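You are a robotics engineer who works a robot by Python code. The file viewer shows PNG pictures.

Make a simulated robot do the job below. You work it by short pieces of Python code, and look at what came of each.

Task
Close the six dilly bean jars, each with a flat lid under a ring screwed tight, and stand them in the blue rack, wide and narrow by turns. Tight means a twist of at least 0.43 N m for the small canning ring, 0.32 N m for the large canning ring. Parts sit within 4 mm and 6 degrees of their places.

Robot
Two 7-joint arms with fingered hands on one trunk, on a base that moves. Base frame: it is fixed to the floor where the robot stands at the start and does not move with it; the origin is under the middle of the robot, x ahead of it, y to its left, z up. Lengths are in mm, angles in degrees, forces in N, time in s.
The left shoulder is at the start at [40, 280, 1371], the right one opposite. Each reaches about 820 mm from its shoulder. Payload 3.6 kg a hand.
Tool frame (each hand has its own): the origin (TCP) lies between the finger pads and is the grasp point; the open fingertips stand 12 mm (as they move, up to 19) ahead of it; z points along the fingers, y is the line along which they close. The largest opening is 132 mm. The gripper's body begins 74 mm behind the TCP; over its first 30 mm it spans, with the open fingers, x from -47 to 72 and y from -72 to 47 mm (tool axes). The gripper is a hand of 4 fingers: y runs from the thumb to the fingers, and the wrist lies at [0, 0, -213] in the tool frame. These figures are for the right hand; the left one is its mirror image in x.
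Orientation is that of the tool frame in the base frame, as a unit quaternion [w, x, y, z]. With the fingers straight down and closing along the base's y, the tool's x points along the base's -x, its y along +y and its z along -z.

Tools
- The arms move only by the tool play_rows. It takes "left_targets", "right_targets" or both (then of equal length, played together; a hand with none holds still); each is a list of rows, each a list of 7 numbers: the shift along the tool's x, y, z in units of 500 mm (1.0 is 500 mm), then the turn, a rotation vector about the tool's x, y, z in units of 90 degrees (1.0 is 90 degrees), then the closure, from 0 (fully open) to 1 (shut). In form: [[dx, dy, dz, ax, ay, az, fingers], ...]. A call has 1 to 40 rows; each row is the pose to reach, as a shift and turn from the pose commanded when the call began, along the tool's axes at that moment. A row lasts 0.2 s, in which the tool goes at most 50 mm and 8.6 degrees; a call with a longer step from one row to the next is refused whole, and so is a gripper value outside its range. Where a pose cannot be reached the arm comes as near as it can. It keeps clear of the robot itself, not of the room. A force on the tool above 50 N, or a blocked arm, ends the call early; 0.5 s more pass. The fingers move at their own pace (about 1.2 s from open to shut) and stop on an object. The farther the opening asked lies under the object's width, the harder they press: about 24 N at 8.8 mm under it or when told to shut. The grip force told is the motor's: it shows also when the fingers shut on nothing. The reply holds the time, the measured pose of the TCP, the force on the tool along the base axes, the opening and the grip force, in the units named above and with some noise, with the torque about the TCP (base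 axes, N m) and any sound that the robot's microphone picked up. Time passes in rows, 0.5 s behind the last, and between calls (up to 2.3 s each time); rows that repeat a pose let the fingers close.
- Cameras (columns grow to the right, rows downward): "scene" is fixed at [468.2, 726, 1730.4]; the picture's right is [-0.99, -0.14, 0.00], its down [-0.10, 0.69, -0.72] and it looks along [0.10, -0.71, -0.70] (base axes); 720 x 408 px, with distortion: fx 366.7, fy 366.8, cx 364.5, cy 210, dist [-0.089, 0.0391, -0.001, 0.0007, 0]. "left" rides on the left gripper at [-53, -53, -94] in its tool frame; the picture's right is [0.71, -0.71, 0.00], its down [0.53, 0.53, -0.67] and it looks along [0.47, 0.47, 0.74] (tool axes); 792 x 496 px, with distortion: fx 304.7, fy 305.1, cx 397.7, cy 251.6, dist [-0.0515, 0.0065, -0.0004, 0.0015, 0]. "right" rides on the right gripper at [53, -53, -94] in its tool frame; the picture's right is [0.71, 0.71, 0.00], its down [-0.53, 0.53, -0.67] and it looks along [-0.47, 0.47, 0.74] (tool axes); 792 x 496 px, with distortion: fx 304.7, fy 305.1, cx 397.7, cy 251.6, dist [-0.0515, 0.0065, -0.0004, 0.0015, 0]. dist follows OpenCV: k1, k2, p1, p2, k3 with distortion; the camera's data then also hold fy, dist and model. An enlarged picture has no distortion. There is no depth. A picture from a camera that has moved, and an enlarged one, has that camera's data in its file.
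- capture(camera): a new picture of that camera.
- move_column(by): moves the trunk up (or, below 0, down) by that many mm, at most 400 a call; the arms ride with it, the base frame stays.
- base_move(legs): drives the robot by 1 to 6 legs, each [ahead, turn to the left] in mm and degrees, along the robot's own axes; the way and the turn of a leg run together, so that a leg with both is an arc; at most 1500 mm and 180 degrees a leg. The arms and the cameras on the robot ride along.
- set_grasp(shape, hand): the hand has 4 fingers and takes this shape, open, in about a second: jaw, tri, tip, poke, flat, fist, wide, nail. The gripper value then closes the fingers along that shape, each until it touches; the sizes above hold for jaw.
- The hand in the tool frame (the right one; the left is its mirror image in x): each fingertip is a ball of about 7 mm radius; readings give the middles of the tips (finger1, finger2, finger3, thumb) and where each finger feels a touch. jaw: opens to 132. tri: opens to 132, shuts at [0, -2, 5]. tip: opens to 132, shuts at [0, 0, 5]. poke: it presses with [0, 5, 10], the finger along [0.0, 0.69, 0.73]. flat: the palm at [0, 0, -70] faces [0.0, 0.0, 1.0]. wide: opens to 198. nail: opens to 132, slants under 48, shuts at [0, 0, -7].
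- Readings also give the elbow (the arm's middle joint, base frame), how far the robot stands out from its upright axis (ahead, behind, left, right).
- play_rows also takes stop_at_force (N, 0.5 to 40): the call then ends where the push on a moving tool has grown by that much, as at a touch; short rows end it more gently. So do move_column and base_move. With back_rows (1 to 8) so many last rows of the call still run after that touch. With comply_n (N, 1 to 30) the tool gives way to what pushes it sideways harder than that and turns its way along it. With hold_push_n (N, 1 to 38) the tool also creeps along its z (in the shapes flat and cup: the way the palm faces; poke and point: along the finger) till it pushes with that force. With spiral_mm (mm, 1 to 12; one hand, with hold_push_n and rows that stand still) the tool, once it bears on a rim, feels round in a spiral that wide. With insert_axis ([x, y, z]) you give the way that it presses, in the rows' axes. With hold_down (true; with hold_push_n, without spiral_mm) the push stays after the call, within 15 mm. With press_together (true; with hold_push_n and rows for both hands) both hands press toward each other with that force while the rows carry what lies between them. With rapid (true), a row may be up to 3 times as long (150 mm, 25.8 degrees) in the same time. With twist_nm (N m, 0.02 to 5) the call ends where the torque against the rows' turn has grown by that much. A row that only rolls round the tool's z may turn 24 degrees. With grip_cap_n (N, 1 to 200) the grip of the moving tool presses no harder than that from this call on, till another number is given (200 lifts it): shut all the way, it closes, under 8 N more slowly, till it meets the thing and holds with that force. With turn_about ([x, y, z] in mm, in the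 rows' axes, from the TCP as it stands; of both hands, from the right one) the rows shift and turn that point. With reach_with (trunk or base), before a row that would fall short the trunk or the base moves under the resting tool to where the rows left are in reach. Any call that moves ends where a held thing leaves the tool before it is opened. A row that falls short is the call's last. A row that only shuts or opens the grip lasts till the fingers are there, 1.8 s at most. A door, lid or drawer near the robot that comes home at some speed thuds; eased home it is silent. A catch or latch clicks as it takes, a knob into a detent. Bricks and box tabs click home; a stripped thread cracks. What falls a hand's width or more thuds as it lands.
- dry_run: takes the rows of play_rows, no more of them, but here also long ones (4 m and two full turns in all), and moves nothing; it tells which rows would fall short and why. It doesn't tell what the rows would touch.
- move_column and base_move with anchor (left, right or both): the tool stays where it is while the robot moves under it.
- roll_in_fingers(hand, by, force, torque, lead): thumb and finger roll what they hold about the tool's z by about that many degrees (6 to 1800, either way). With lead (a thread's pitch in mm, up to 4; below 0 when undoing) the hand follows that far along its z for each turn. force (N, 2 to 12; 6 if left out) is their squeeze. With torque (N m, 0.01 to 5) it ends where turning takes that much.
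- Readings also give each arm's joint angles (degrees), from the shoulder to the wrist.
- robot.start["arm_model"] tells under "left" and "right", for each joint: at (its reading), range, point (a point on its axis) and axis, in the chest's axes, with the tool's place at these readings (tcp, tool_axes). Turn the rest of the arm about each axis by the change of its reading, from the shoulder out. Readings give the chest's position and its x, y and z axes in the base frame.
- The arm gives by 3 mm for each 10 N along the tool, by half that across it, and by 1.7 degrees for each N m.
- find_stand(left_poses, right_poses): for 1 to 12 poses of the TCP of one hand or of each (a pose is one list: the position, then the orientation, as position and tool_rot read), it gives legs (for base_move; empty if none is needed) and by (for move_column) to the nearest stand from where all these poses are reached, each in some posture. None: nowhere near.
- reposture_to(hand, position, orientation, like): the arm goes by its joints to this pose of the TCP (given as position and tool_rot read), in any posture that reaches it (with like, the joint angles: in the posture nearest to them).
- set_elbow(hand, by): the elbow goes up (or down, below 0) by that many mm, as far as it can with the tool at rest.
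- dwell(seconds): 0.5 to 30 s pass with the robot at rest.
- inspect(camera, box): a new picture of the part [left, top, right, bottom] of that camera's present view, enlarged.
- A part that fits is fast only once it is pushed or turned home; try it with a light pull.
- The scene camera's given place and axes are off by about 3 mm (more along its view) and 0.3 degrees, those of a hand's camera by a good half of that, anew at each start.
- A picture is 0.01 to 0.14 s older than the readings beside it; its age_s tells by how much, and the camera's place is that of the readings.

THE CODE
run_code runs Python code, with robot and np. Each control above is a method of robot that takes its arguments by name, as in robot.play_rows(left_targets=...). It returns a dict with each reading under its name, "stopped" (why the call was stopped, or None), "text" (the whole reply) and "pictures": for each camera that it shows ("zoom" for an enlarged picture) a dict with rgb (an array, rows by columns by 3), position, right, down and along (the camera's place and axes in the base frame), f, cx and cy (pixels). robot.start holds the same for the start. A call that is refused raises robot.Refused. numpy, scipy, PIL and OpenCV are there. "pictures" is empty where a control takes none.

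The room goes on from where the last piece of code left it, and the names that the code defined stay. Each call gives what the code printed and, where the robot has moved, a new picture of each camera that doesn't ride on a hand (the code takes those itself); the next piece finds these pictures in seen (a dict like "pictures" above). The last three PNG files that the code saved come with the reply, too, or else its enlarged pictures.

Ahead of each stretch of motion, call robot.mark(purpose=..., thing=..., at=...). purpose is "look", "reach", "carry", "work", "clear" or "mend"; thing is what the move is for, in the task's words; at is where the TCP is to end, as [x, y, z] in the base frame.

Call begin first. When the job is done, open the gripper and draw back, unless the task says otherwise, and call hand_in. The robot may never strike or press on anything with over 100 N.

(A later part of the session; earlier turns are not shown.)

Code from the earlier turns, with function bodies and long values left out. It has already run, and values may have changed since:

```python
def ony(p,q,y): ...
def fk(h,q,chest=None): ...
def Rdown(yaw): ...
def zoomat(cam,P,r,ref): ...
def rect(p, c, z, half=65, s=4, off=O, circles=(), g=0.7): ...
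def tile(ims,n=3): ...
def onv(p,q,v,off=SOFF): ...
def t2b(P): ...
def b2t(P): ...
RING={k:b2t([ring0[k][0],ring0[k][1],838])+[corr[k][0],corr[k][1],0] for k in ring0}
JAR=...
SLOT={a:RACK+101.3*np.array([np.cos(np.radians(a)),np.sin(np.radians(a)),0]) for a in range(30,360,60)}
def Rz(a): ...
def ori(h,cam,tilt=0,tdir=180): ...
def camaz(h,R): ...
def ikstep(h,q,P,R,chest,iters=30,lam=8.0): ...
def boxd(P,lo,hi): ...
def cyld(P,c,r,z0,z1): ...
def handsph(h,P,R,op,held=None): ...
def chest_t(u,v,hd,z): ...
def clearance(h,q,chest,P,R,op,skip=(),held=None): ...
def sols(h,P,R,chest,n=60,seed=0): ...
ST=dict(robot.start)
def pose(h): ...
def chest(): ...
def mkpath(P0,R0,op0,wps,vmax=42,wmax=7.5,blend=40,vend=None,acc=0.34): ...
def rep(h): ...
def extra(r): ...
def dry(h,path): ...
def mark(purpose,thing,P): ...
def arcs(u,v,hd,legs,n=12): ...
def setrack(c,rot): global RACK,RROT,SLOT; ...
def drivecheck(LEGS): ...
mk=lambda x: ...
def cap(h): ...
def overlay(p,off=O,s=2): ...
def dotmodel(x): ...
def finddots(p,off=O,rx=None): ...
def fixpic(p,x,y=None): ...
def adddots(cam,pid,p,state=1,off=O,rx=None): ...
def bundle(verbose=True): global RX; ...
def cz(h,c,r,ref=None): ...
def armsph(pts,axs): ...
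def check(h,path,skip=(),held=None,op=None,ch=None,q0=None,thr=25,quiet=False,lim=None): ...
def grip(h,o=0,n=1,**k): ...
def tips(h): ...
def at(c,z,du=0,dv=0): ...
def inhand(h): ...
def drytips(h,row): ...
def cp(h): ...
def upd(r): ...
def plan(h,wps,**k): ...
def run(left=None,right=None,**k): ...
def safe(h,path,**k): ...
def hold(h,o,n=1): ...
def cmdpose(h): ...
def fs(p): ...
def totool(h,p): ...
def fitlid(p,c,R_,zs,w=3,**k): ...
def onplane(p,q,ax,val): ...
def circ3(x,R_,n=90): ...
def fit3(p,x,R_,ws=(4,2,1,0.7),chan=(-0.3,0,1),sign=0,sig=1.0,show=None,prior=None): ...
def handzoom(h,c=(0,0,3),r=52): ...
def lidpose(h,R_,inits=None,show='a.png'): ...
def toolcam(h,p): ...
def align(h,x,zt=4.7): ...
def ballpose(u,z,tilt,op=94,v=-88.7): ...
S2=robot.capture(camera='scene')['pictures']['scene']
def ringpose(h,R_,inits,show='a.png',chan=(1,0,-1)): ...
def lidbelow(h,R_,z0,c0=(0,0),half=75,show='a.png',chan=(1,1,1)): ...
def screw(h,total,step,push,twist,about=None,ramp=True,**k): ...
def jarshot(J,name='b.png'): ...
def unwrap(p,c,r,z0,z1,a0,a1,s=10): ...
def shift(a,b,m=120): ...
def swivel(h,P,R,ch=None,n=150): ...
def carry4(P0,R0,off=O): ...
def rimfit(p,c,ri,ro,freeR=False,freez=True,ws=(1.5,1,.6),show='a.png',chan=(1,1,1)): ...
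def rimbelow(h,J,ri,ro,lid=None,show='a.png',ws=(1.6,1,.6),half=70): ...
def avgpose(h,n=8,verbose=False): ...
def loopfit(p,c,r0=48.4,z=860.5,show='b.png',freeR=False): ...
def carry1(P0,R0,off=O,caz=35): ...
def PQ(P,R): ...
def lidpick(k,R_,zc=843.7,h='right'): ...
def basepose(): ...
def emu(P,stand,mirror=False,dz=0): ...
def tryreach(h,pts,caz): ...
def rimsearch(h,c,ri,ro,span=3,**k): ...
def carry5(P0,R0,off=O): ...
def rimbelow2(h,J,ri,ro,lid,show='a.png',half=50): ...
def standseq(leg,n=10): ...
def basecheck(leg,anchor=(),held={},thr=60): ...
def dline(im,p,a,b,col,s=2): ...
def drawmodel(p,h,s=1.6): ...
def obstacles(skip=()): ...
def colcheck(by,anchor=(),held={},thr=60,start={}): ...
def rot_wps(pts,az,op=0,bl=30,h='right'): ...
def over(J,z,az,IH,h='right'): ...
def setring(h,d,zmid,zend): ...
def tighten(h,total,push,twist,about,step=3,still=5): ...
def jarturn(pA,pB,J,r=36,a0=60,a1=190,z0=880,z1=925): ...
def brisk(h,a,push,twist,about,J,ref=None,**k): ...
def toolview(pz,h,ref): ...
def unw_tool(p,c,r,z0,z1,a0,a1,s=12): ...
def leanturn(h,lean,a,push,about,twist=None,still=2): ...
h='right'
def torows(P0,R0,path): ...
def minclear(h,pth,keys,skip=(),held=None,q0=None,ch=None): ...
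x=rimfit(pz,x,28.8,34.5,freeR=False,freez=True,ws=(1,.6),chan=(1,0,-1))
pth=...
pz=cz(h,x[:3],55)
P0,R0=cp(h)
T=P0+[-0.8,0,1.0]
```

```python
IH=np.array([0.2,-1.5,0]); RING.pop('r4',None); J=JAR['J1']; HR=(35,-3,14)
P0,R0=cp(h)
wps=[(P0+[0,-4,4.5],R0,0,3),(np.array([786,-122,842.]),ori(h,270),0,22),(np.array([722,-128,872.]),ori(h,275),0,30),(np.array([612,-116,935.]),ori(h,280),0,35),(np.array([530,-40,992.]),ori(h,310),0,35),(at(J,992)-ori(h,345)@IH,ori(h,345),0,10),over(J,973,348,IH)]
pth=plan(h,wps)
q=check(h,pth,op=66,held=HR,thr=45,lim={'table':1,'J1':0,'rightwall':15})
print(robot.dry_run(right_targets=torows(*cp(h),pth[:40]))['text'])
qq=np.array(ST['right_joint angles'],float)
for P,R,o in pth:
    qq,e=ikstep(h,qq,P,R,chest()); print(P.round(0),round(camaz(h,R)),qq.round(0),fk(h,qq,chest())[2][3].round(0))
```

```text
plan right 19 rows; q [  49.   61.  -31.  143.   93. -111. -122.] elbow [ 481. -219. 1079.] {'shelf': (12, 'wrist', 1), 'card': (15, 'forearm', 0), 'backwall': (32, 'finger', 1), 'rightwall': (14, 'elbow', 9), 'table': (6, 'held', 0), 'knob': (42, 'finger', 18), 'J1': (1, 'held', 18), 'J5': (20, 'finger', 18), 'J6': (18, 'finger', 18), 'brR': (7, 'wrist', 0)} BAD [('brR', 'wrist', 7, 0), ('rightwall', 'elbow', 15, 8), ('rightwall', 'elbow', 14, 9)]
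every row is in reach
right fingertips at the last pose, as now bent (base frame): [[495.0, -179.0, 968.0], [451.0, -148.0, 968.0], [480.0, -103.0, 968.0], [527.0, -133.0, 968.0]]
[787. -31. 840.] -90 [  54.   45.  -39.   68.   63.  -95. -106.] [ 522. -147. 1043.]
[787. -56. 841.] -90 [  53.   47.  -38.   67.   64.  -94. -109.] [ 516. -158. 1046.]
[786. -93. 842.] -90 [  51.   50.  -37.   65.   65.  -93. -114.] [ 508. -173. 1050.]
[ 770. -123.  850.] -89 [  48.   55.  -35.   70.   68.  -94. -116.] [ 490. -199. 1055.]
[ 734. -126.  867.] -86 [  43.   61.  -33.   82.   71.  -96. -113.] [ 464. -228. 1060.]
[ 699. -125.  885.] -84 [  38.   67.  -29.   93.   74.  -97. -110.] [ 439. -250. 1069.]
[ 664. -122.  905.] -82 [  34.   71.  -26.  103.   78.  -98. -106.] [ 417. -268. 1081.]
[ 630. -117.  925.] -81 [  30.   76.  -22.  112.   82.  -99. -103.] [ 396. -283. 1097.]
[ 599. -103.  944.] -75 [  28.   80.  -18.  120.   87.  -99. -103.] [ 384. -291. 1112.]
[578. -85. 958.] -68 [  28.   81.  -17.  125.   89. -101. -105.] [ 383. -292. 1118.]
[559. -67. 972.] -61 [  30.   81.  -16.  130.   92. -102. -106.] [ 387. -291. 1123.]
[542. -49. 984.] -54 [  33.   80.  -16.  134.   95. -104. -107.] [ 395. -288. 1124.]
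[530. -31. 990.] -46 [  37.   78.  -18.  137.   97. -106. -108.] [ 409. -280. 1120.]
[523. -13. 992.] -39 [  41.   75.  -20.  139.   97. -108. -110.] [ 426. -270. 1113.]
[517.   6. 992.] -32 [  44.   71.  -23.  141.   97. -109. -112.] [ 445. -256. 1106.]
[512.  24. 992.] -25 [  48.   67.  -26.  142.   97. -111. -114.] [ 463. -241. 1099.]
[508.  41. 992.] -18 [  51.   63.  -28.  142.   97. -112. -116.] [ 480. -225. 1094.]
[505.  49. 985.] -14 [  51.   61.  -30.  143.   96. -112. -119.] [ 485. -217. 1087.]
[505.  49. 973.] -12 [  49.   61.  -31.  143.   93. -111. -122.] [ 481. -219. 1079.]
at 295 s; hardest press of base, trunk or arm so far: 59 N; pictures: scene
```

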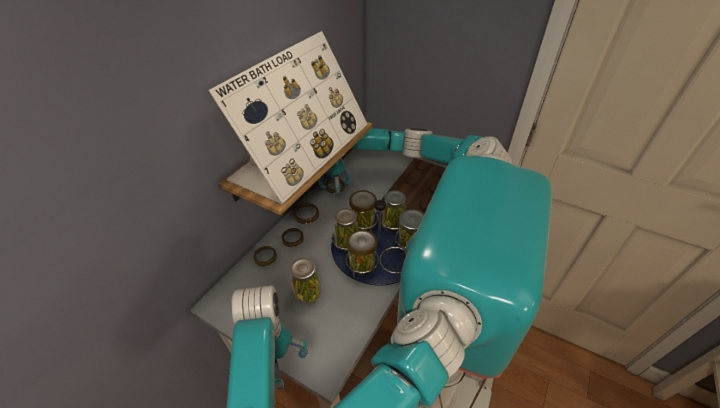

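```python
wps=[(P0+[0,-6,3.5],R0,0,3),(np.array([786,-122,841.]),ori(h,270),0,22),(np.array([722,-126,872.]),ori(h,275),0,30),(np.array([616,-114,935.]),ori(h,280),0,30),(np.array([560,-25,992.]),ori(h,305),0,35),(at(J,992)-ori(h,348)@IH,ori(h,348),0,10),over(J,973,352,IH)]
pth=plan(h,wps)
q=check(h,pth,op=66,held=HR,thr=45,lim={'table':1,'J1':0,'rightwall':15,'brR':6})
test=pth+[over(J,z,a,IH)[:3] for z,a in ((957,352),(950,352),(950,280),(948,200),(946,120),(940,80))]
print(robot.dry_run(right_targets=torows(*cp(h),test))['text'])
for z in (957,950,940):
    qq,e=ikstep(h,q,*over(J,z,352,IH)[:2],chest()); print(z,qq.round(1),e)
```

```text
plan right 19 rows; q [  49.   60.  -31.  143.   93. -112. -126.] elbow [ 482. -217. 1076.] {'shelf': (11, 'wrist', 6), 'card': (16, 'forearm', 0), 'backwall': (32, 'finger', 1), 'rightwall': (20, 'elbow', 8), 'table': (5, 'held', 0), 'J1': (1, 'held', 18), 'J5': (19, 'finger', 18), 'J6': (19, 'finger', 18), 'brR': (8, 'wrist', 0)} ok []
every row is in reach
right fingertips at the last pose, as now bent (base frame): [[527.0, -133.0, 935.0], [498.0, -178.0, 935.0], [452.0, -151.0, 935.0], [480.0, -103.0, 935.0]]
957 [  45.1   58.7  -30.6  143.    88.6 -113.  -127.1] 0.0027537086801943493
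950 [  43.6   58.   -30.7  143.    86.8 -113.3 -127.8] 0.00527657416772774
940 [  41.5   56.9  -30.8  142.9   84.2 -113.7 -128.8] 0.012186293857641339
at 295 s; hardest press of base, trunk or arm so far: 59 N; pictures: scene
```

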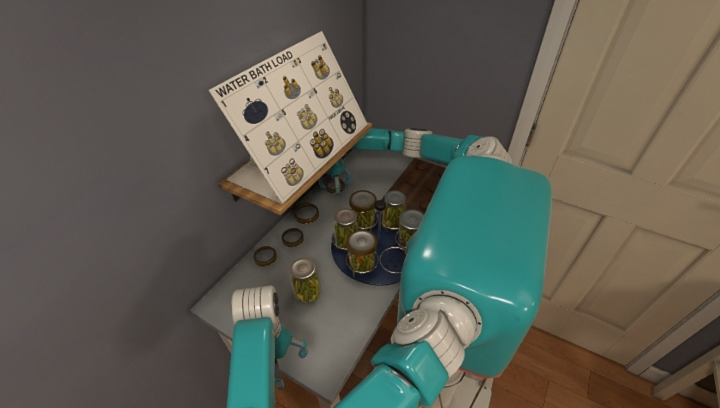

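```python
mark('carry','small canning ring',pth[-1][0])
r=run(right=pth); tips(h)
f=ringpose(h,28.8,[np.array([0.2,-1.4,-3.4,0,0])],show='b.png')
P,R=pose(h); z0=P[2]-J[2]
c,fr=lidbelow(h,33.5,z0,(R.T@(J-P))[:2]); print('lid world',P+R@c,'ring world',P+R@f[:3])
```

```text
right t=299.5 P [505.3  50.4 971.9] cam -7.9 z-lean [-0.2  0.1] F [-0.3 -0.2  0.5] M [-0.02  0.   -0.02] w 65.4 g 24.0 q [  58.   69.  -42.  143.   95. -101. -126.] E [ 482. -230. 1125.] | stop: None
   cmd [505.1  49.6 972.9] cam -8.0
  extra: {'right_touch': [[36.2, -0.5, 4.3], [-0.2, 34.5, 4.5], [-34.9, 0.6, 5.5], [0.1, -37.2, 4.7]]}
  tips [[38.9, 0.0, 4.6], [0.2, 37.2, 5.5], [-38.8, -0.7, 5.1], [-0.7, -40.8, 5.3]] centre [ 0.1 -1.8] R-7 31.9 world [506.8  51.4 971.9]
  in hand [ 0.1 -1.8 -3.6  0.1  0.2] 96 0.09
  lid in hand [ 0.2 -0.2 17.2] free [ 0.2 -0.2 17.2] 63
lid world [505.5  50.3 954.7] ring world [506.8  51.4 975.5]
at 299 s; hardest press of base, trunk or arm so far: 59 N; pictures: scene, b.png, a.png
```

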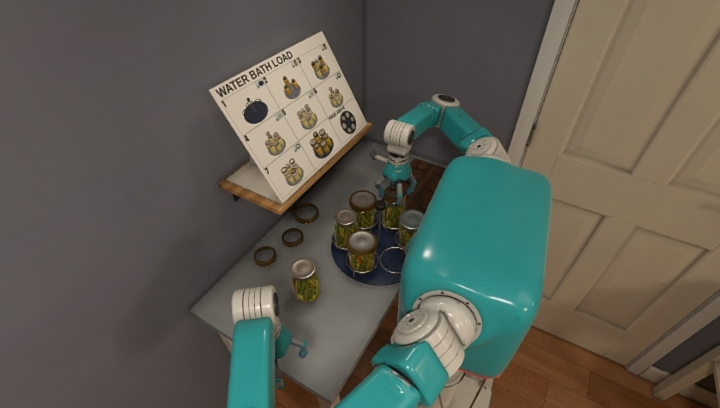

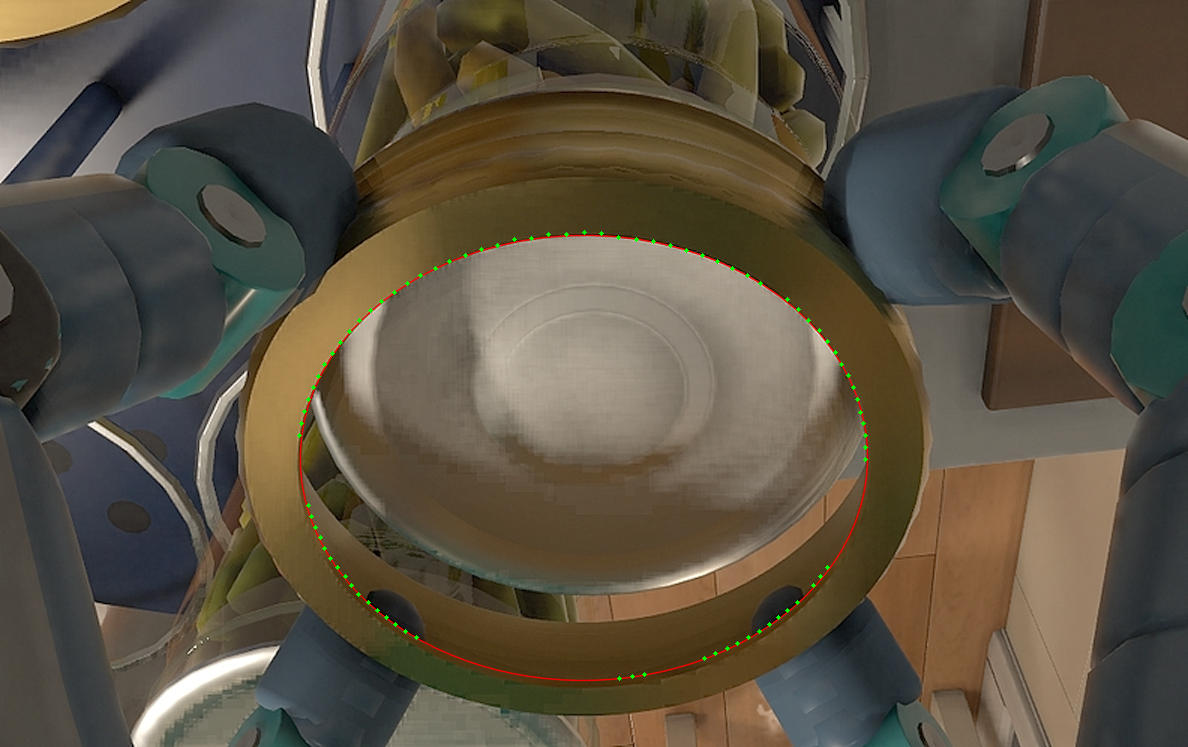

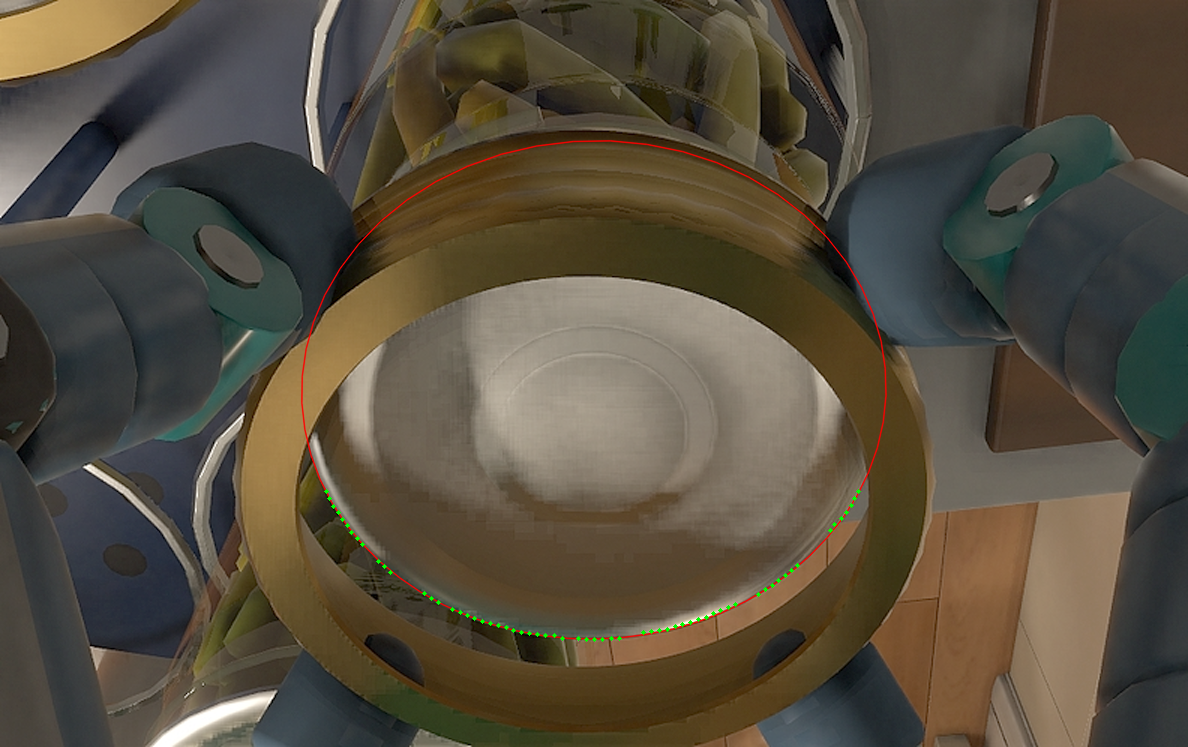

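```python
IH=np.array([0.15,-1.6,0])
mark('carry','small canning ring',at(J,957))
r=setring(h,np.array([-0.9,-0.7]),968,953); tips(h)
f=ringpose(h,28.8,[np.array([0.1,-1.8,-3.6,0,0])],show='b.png')
P,R=pose(h); print('ring world',P+R@f[:3], 'TCP-lid',P[2]-J[2])
pA=jarshot(J,'a.png')
```

```text
right t=301.1 P [505.   48.1 956.2] cam -8.1 z-lean [-0.1  0. ] F [-0.9  1.6  2.4] M [-0.   -0.04 -0.03] w 65.4 g 24.1 q [  52.   66.  -40.  144.   91. -103. -127.] E [ 475. -233. 1107.] | stop: stopped in row 5 (right hand): the force on the tool changed by as much as was asked; the commanded pose now lies on the row's line, as far along as the tool got
   cmd [504.3  48.9 956.9] cam -8.0
  extra: {'right_touch': [[36.2, 0.0, 4.4], [0.4, 34.4, 4.7], [-34.2, 0.2, 5.3], [0.1, -38.1, 4.8]], 'stopped in row 5 (right hand)': "the force on the tool changed by as much as was asked; the commanded pose now lies on the row's line, as far along as the tool got"}
  tips [[38.9, 0.0, 4.6], [0.2, 37.2, 5.5], [-38.8, -0.7, 5.1], [-0.7, -40.8, 5.3]] centre [ 0.1 -1.8] R-7 31.9 world [506.5  49.2 956.2]
  in hand [-0.2 -1.6 -3.5 -0.1  0.1] 114 0.08
ring world [506.2  49.2 959.7] TCP-lid 1.5
at 301 s; hardest press of base, trunk or arm so far: 59 N; pictures: scene, b.png, a.png
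```

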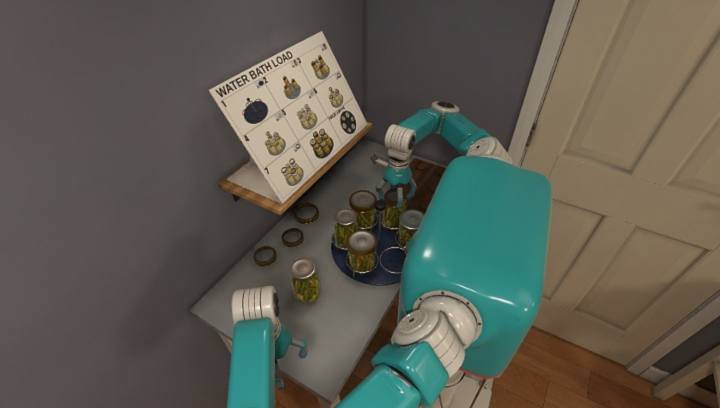

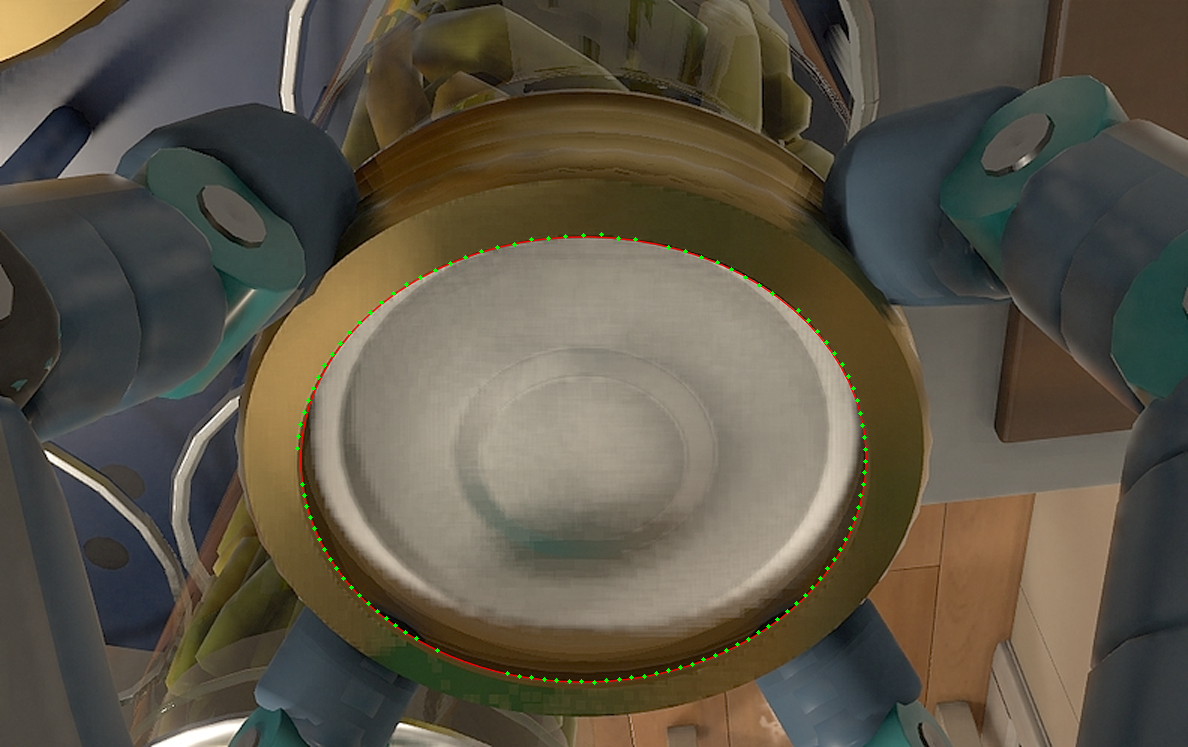

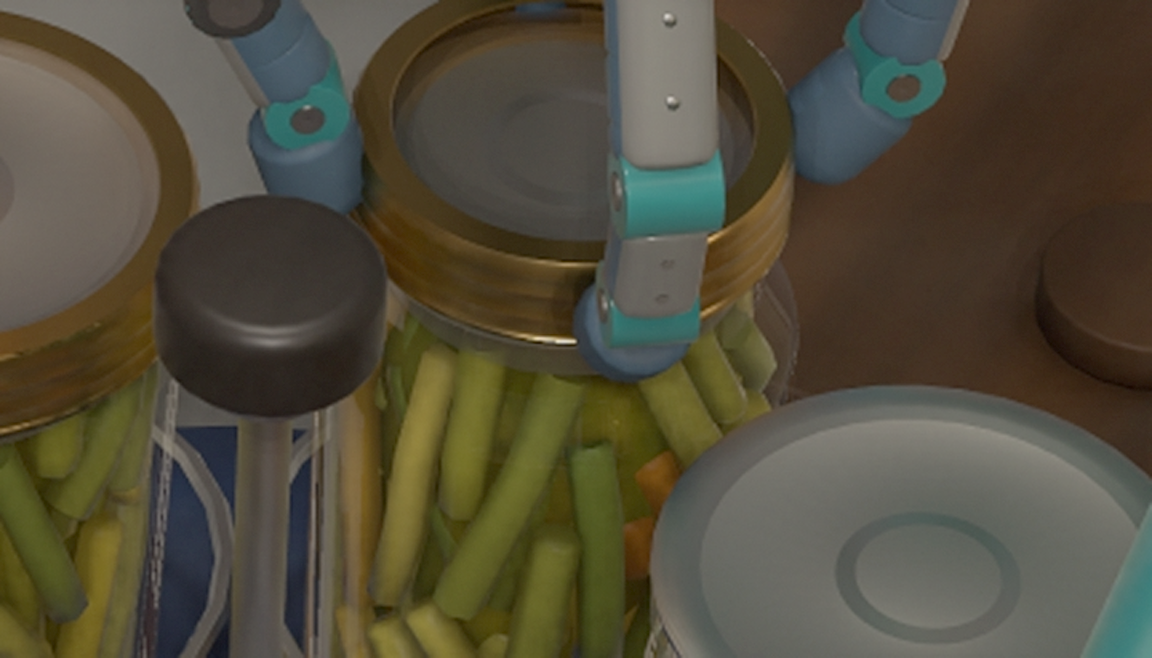

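```python
IH=np.array([0.0,-1.6,0])
mark('work','small canning ring',at(J,953))
r=screw(h,280,14,8,0.12,about=IH)
pB=jarshot(J,'a.png'); print(jarturn(pA,pB,J,r=32,a0=60,a1=150,z0=895,z1=930))
f=ringpose(h,28.8,[np.array([0.1,-1.8,-3.6,0,0])],show='b.png')
P,R=pose(h); print('ring world',P+R@f[:3], 'TCP-lid',P[2]-J[2])
```

```text
right t=306.2 P [506.8  49.1 951.9] cam 72.2 z-lean [0.1 0.2] F [ 0.6 -0.1  6.7] M [-0.04  0.01  0.13] w 65.5 g 24.0 q [  53.   67.  -42.  144.   90. -101.  153.] E [ 480. -233. 1112.] | stop: None
  extra: {'right_touch': [[36.6, 0.2, 4.9], [-0.2, 33.5, 5.2], [-34.9, 0.1, 5.5], [0.6, -37.0, 5.0]]}
  tips [[38.9, 0.0, 4.6], [0.2, 37.2, 5.5], [-38.8, -0.7, 5.1], [-0.7, -40.8, 5.3]] centre [ 0.1 -1.8] R-7 31.9 world [506.   50.7 951.9]
  turned 279.7, sank 4.3, cmd [506.5  48.5 949.9]
(-6.9, 0.93)
  in hand [-0.1 -1.6 -3.8 -0.2  0. ] 120 0.04
ring world [505.9  50.4 955.7] TCP-lid -2.800000000000068
at 306 s; hardest press of base, trunk or arm so far: 59 N; pictures: scene, a.png, b.png
```

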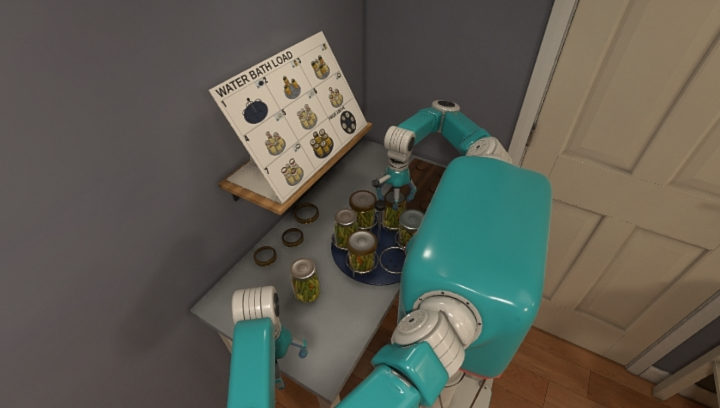

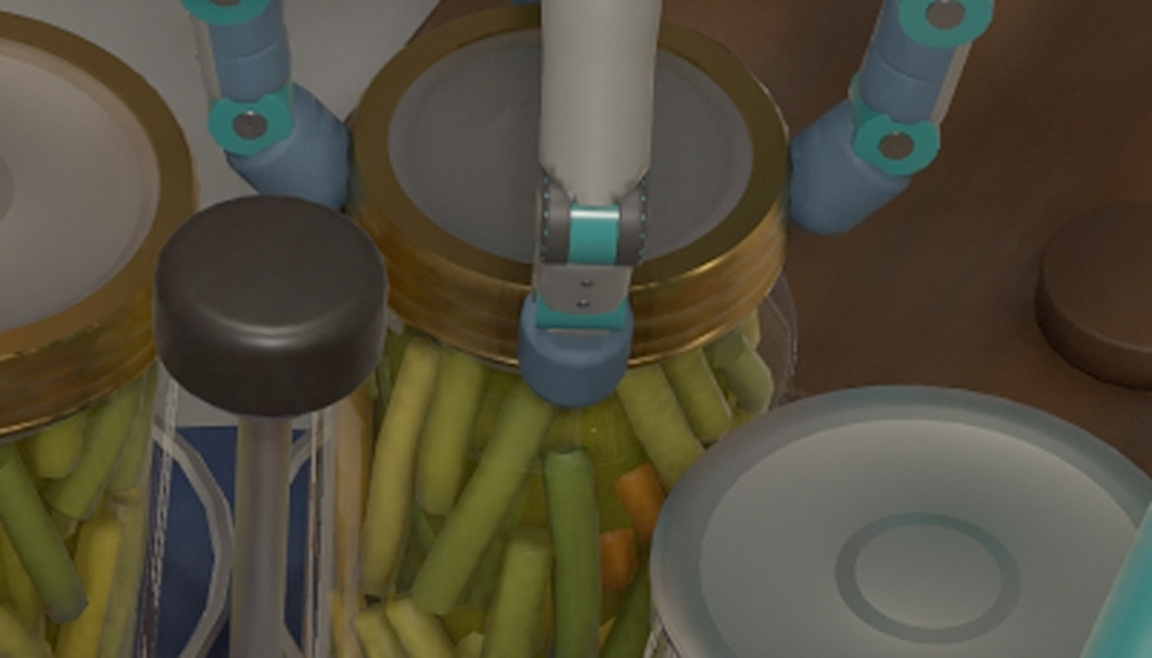

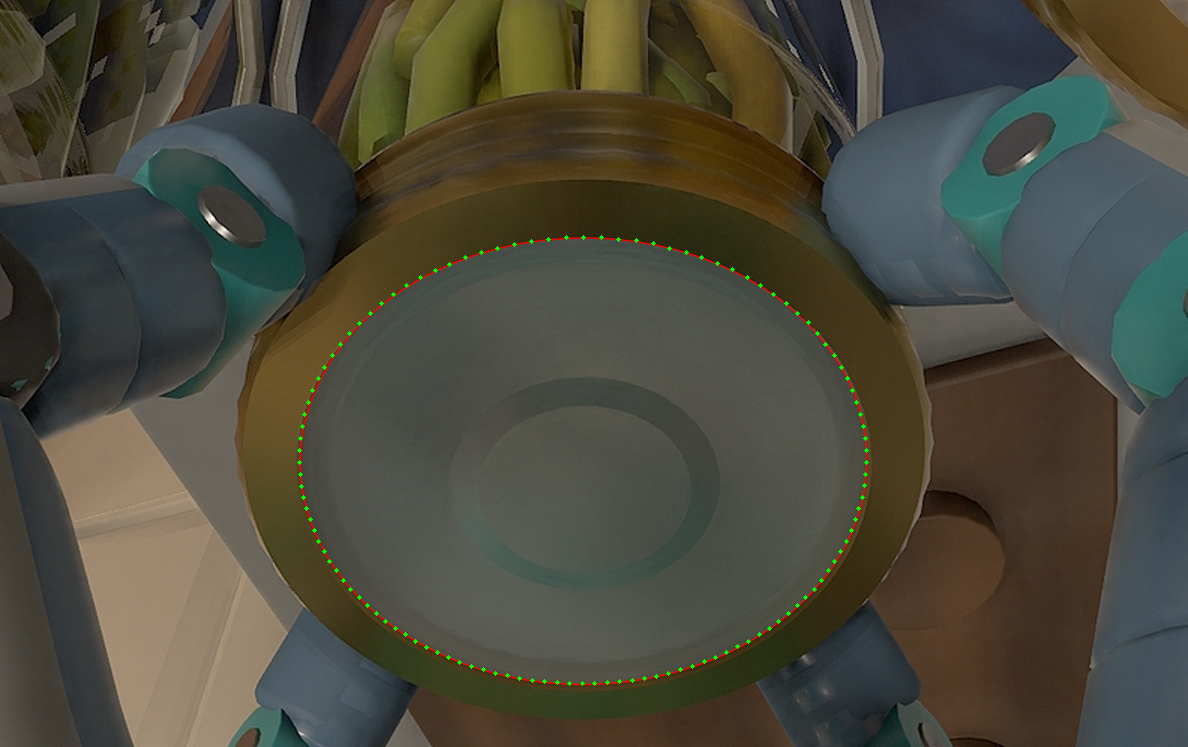

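```python
mark('work','small canning ring',at(J,950))
r=tighten(h,17,37,0.44,IH,step=2.83,still=6)
pC=jarshot(J,'a.png'); print(jarturn(pB,pC,J,r=32,a0=60,a1=150,z0=895,z1=930))
f=ringpose(h,28.8,[np.array([0.1,-1.8,-3.6,0,0]),np.array([0.1,-1.8,-6,0,0])],show='b.png')
P,R=pose(h); print('ring world',P+R@f[:3], 'TCP-lid',P[2]-J[2])
```

```text
right t=309.1 P [506.1  48.5 951.8] cam 61.3 z-lean [0.3 0.3] F [-1.5 -1.7  7.1] M [0.01 0.07 0.04] w 65.8 g 24.3 q [  53.   67.  -42.  144.   90. -101.  163.] E [ 476. -233. 1108.] | stop: stopped in row 12 (right hand): the torque grew by the amount asked; the commanded pose is now the measured one
  extra: {'right_touch': [[35.1, 0.1, 5.2], [0.2, 34.6, 4.3], [-35.5, -0.4, 4.6], [0.3, -37.6, 4.6]], 'stopped in row 12 (right hand)': 'the torque grew by the amount asked; the commanded pose is now the measured one'}
  tips [[38.9, 0.0, 4.6], [0.2, 36.8, 4.1], [-38.1, -0.6, 3.8], [-0.5, -40.4, 4.7]] centre [ 0.4 -1.8] R-7 31.6 world [506.   50.3 951.8]
  turned 10.9 cmd [508.   48.8 948. ]
(-3.4, 0.81)
  in hand [-0.3 -1.7 -4.4 -0.2 -0.3] 120 0.04
ring world [505.4  50.  956.2] TCP-lid -2.900000000000091
at 309 s; hardest press of base, trunk or arm so far: 59 N; pictures: scene, a.png, b.png
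```

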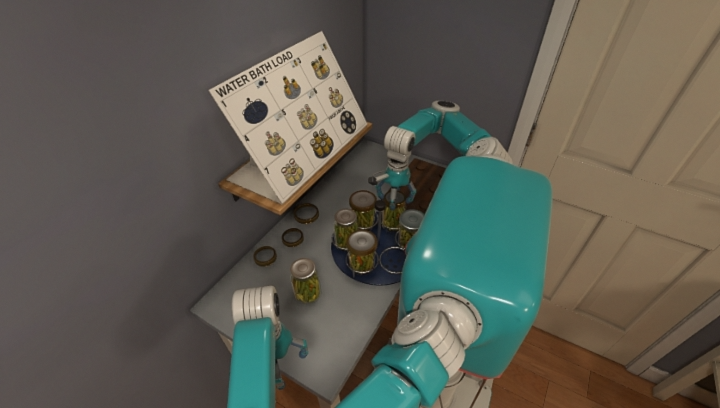

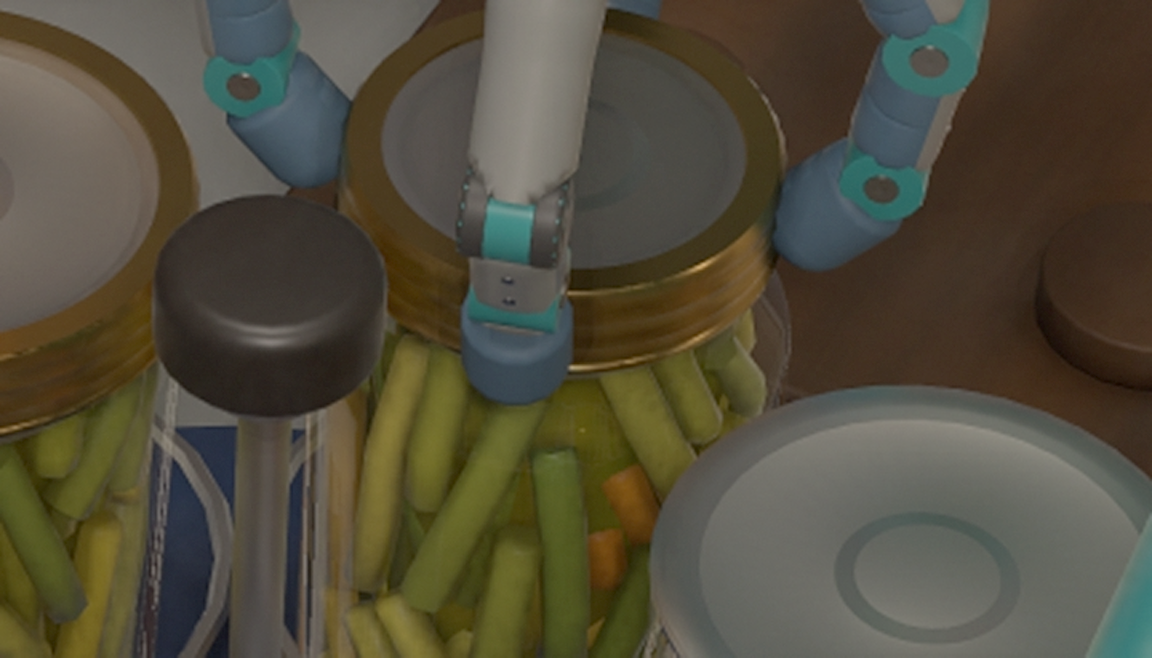

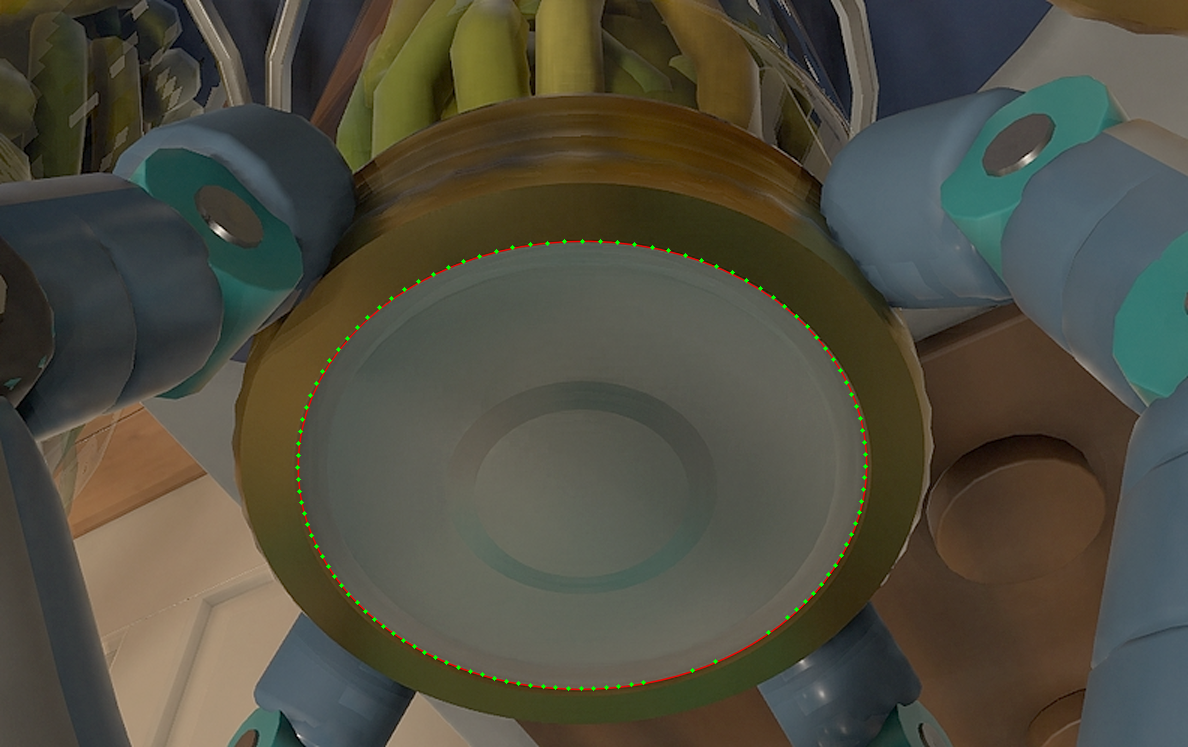

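```python
r=tighten(h,3.6,37,None,IH,step=1.8,still=6)
pD=jarshot(J,'a.png'); print(jarturn(pC,pD,J,r=32,a0=60,a1=150,z0=895,z1=930))
```

```text
right t=311.1 P [507.9  50.1 950.1] cam 58.6 z-lean [0.9 0.3] F [-1.5 -1.3 36.9] M [0.04 0.15 0.6 ] w 65.8 g 24.2 q [  52.   67.  -42.  144.   89. -101.  166.] E [ 476. -234. 1104.] | stop: None
  extra: {'right_still pressing with': 37, 'right_touch': [[35.5, 0.5, 4.0], [0.8, 34.2, 3.6], [-34.7, -0.5, 3.6], [-0.4, -36.5, 4.6]]}
  tips [[38.8, 0.7, 3.6], [0.2, 36.8, 4.1], [-38.1, -0.6, 3.8], [-0.5, -40.4, 4.7]] centre [ 0.4 -1.8] R-7 31.6 world [507.8  52.  950.1]
  turned 2.8 cmd [507.9  48.9 935.2]
(-2.7, 0.91)
at 311 s; hardest press of base, trunk or arm so far: 59 N; pictures: scene, a.png
```

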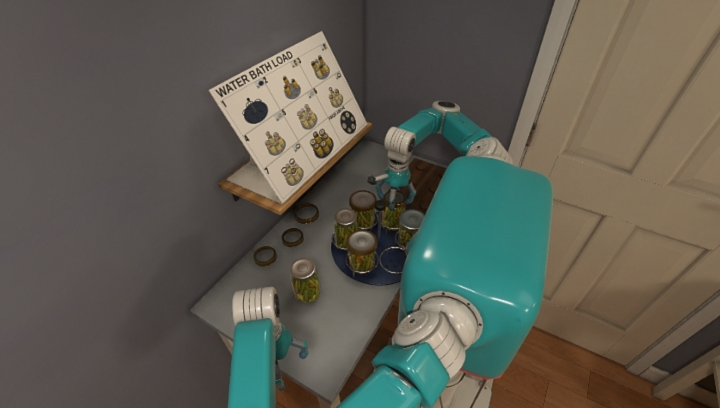

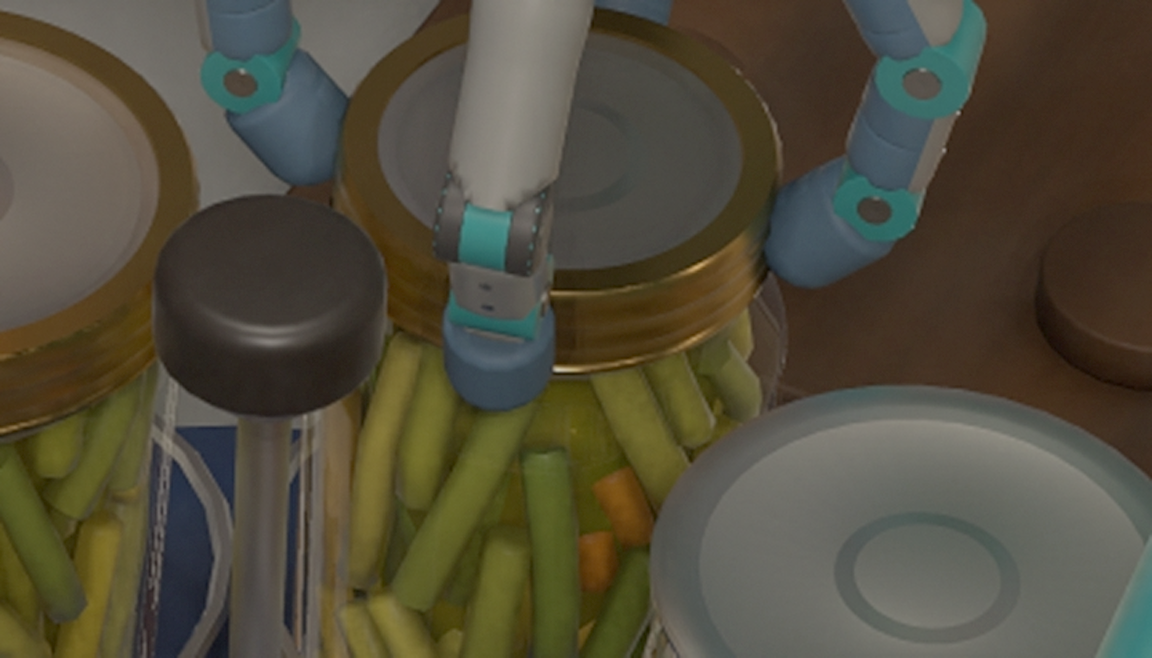

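```python
JAR['J1']=np.array([506.5,50.5,956.])
P0,R0=cp(h); Pa=np.array([507.3,49.0,951.5]); Ra=ori(h,59.0)
rel=[(at(Pa,943),ori(h,58.6),0),(Pa,Ra,0),(Pa,Ra,84)]
wps=[(at(Pa,984),ori(h,64),88,10),(np.array([565,-25,988.]),ori(h,140),104,35),(np.array([616,-116,935.]),ori(h,205),116,32),(np.array([725,-127,870.]),ori(h,255),116,30),(np.array([786,-126,844.]),ori(h,269),116,0)]
pth=rel+mkpath(Pa,Ra,84,wps,wmax=8.3)
q=check(h,pth,skip=('J1',),thr=45,lim={'rightwall':15})
print(robot.dry_run(right_targets=torows(*cp(h),pth[:40]))['text'])
print(minclear(h,pth[6:],['J1']))
swivel(h,np.array([796.2,151.5,835.5]),ori(h,270))
```

```text
plan right 31 rows; q [  54.   56.  -46.   62.   74.  -88. -116.] elbow [ 504. -189. 1076.] {'shelf': (13, 'wrist', 24), 'card': (33, 'wrist', 24), 'backwall': (19, 'finger', 30), 'rightwall': (16, 'elbow', 20), 'table': (11, 'finger', 30), 'knob': (26, 'finger', 2), 'J5': (23, 'finger', 3), 'J6': (4, 'finger', 2)} BAD [('J6', 'finger', 4, 2), ('J6', 'finger', 6, 3)]
every row is in reach
right fingertips at the last pose, as now bent (base frame): [[648.0, -422.0, 840.0], [670.0, -373.0, 840.0], [719.0, -393.0, 840.0], [699.0, -445.0, 840.0]]
{'J1': 13}
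   [533.  42. 997.] [  57.    7.   -7.   54.   17. -106. -111.] {'shelf': (18, 'wrist'), 'card': (29, 'forearm'), 'knob': (33, 'elbow'), 'J1': (-24, 'elbow'), 'J5': (34, 'elbow'), 'J6': (1, 'elbow')}
   [ 552.   -2. 1026.] [ 61.  19. -33.  54.  46. -99. -99.] {'shelf': (18, 'wrist'), 'card': (20, 'forearm'), 'J1': (12, 'elbow'), 'J6': (37, 'forearm')}
   [ 566.  -23. 1065.] [  68.   26.  -55.   54. -113.   89.   88.] {'shelf': (12, 'forearm'), 'card': (3, 'forearm'), 'brR': (16, 'forearm')}
   [ 575.  -28. 1102.] [ 76.  30. -74.  55. -96.  80.  90.] {'shelf': (-19, 'forearm'), 'card': (-15, 'forearm'), 'brR': (-12, 'forearm')}
   [ 581.  -21. 1136.] [ 83.  31. -92.  55. -81.  71.  90.] {'shelf': (-36, 'forearm'), 'card': (-34, 'forearm'), 'brR': (-11, 'forearm')}
   [ 583.    5. 1178.] [  94.   28. -116.   55.  -57.   60.   85.] {'shelf': (-36, 'forearm'), 'card': (-36, 'forearm'), 'brR': (26, 'forearm')}
at 311 s; hardest press of base, trunk or arm so far: 59 N; pictures: scene
```

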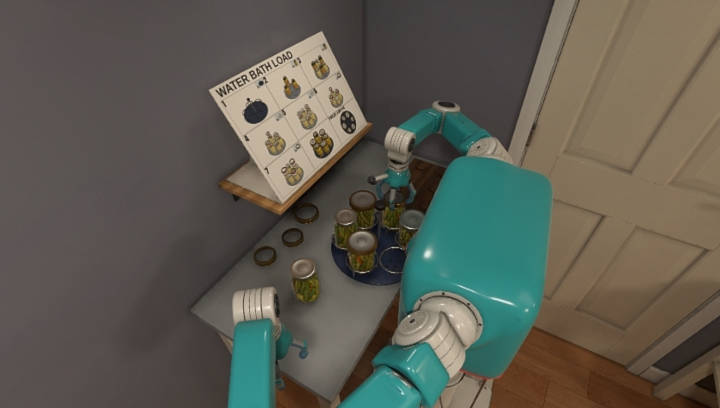

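```python
rel=[(at(Pa,943),ori(h,58.9),0),(Pa,ori(h,59.3),0),(Pa,ori(h,59.3),80)]
wps[0]=(at(Pa,984),ori(h,62),82,10)
pth=rel+mkpath(Pa,ori(h,59.3),80,wps,wmax=8.3)
safe(h,pth,skip=('J1',),thr=45,lim={'rightwall':15,'J6':4})
mark('clear','small canning ring',Pa); r=run(right=pth[:3])
mark('reach','large canning ring',[786,-126,844]); r=run(right=pth[3:])
pz=fs(zoomat('scene',t2b(at(J,915)),80,S2))
x=rimfit(pz,at(J,956),28.8,34.5,freez=False,ws=(3,1.5,1,.6),chan=(1,0,-1))
L=loopfit(pz,SLOT[270],r0=48.2)
```

```text
plan right 31 rows; q [  54.   56.  -46.   62.   74.  -88. -116.] elbow [ 504. -189. 1076.] {'shelf': (13, 'wrist', 24), 'card': (33, 'wrist', 24), 'backwall': (19, 'finger', 30), 'rightwall': (16, 'elbow', 20), 'table': (11, 'finger', 30), 'knob': (27, 'finger', 2), 'J5': (23, 'finger', 2), 'J6': (6, 'finger', 2)} ok []
right t=312.5 P [508.3  49.2 952.5] cam 59.4 z-lean [0.1 0. ] F [ 0.2 -0.7  0.5] M [ 0.   -0.01  0.  ] w 78.6 g 0.1 q [  53.   67.  -42.  143.   90. -102.  166.] E [ 475. -232. 1109.] | stop: None
   cmd [507.3  49.  951.9] cam 59.3
right t=318.6 P [ 785.7 -124.4  843.1] cam -91.0 z-lean [0.  0.2] F [-0.5 -0.7 -0.4] M [-0.01  0.03 -0.02] w 116.1 g 0.0 q [  55.   57.  -48.   64.   75.  -87. -114.] E [ 508. -193. 1077.] | stop: None
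   cmd [ 785.8 -125.9  843.9] cam -91.0
  rim [507.3  53.2 956.   28.8  34.5] 106
  loop [504.4  51.   48.2] 30
at 319 s; hardest press of base, trunk or arm so far: 59 N; pictures: scene, a.png, b.png
```

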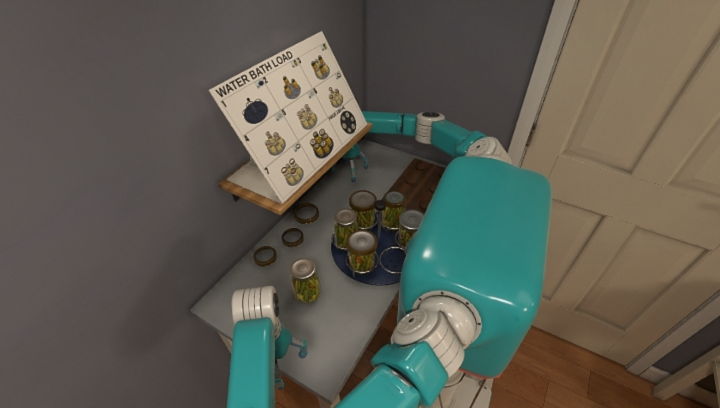

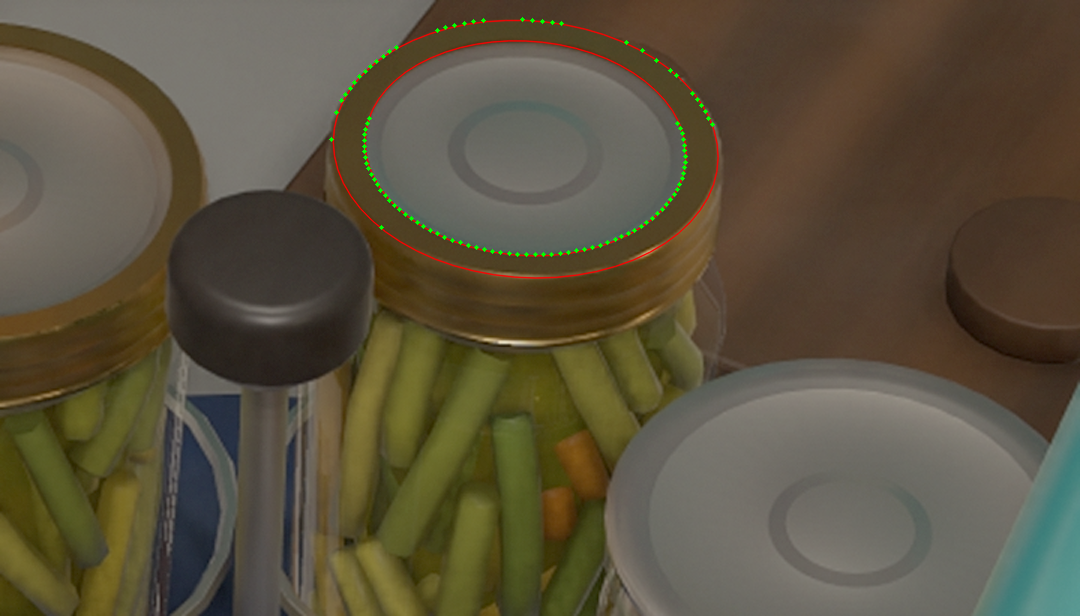

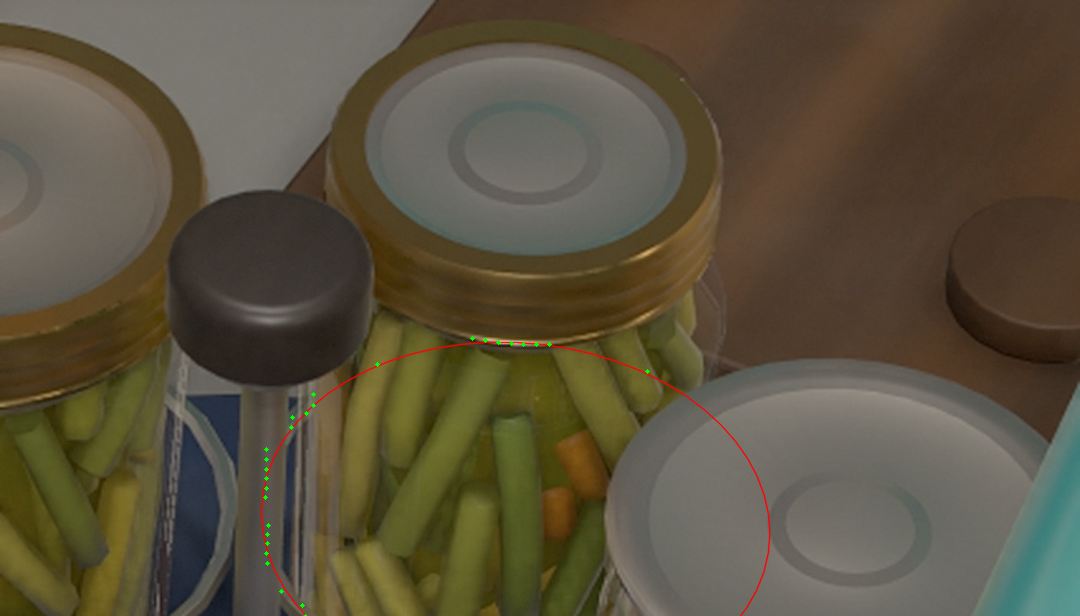

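```python
JAR['J1']=np.array([507.4,51.8,956.])
def elbowq(h,dz):
    q=np.array(ST[h+'_joint angles'],float); ch=chest(); P,R=cp(h); q,_=ikstep(h,q,P,R,ch); z1=fk(h,q,ch)[2][3][2]+dz
    for k in range(300):
        T,Rt,pts,axs=fk(h,q,ch); d=z1-pts[3][2]
        if abs(d)<0.5: break
        Jm=np.vstack([np.cross(axs,T-pts).T,200*axs.T]); n=np.linalg.svd(Jm)[2][-1]
        s=(fk(h,q+n*0.1,ch)[2][3][2]-pts[3][2])/0.1
        q,_=ikstep(h,q+n*np.clip(d/s,-2,2),P,R,ch)
    return q
R3=RING['r3']
def entry(u_):
    return [(np.array([u_-3,-92,838.]),ori(h,270),116,15),(np.array([u_-1,0,839.]),ori(h,270,3,270),116,20),(np.array([u_-1,50,842.]),ori(h,270,7,270),116,0)]
pa=plan(h,entry(795),vmax=36)
pb=mkpath(*pa[-1],[(np.array([795,128,842.]),ori(h,270,7,270),116,8),(np.array([795,151,835.5]),ori(h,270),106,0)],vmax=26)
for dz in (0,-15,-30):
    print(dz); q=check(h,pa+pb,q0=elbowq(h,dz),thr=30,lim={'table':1,'r3':-3})
```

```text
0
 plan right 15 rows; q [ 69.  27. -56.  55.  68. -89. -92.] elbow [ 567.  -26. 1063.] {'shelf': (11, 'forearm', 6), 'card': (3, 'forearm', 5), 'backwall': (11, 'finger', 11), 'table': (2, 'finger', 14), 'r2': (29, 'finger', 14), 'r3': (-3, 'finger', 11), 'brR': (5, 'forearm', 6)} BAD [('card', 'forearm', 7, 4), ('brR', 'forearm', 6, 4), ('card', 'forearm', 3, 5)]
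-15
 plan right 15 rows; q [ 66.  25. -49.  55.  62. -92. -93.] elbow [ 563.  -22. 1051.] {'shelf': (11, 'wrist', 7), 'card': (8, 'forearm', 5), 'backwall': (11, 'finger', 11), 'table': (2, 'finger', 14), 'r2': (29, 'finger', 14), 'r3': (-3, 'finger', 11), 'brR': (7, 'forearm', 6)} BAD [('brR', 'wrist', 8, 4), ('brR', 'forearm', 8, 5), ('brR', 'forearm', 7, 6)]
-30
 plan right 15 rows; q [ 64.  23. -42.  55.  55. -95. -95.] elbow [ 559.  -16. 1039.] {'shelf': (11, 'wrist', 7), 'card': (13, 'forearm', 5), 'backwall': (11, 'finger', 11), 'table': (2, 'finger', 14), 'r2': (29, 'finger', 14), 'r3': (-3, 'finger', 11), 'brR': (8, 'wrist', 4)} BAD [('brR', 'wrist', 8, 4)]
at 319 s; hardest press of base, trunk or arm so far: 59 N; pictures: none, as the robot has not moved
```

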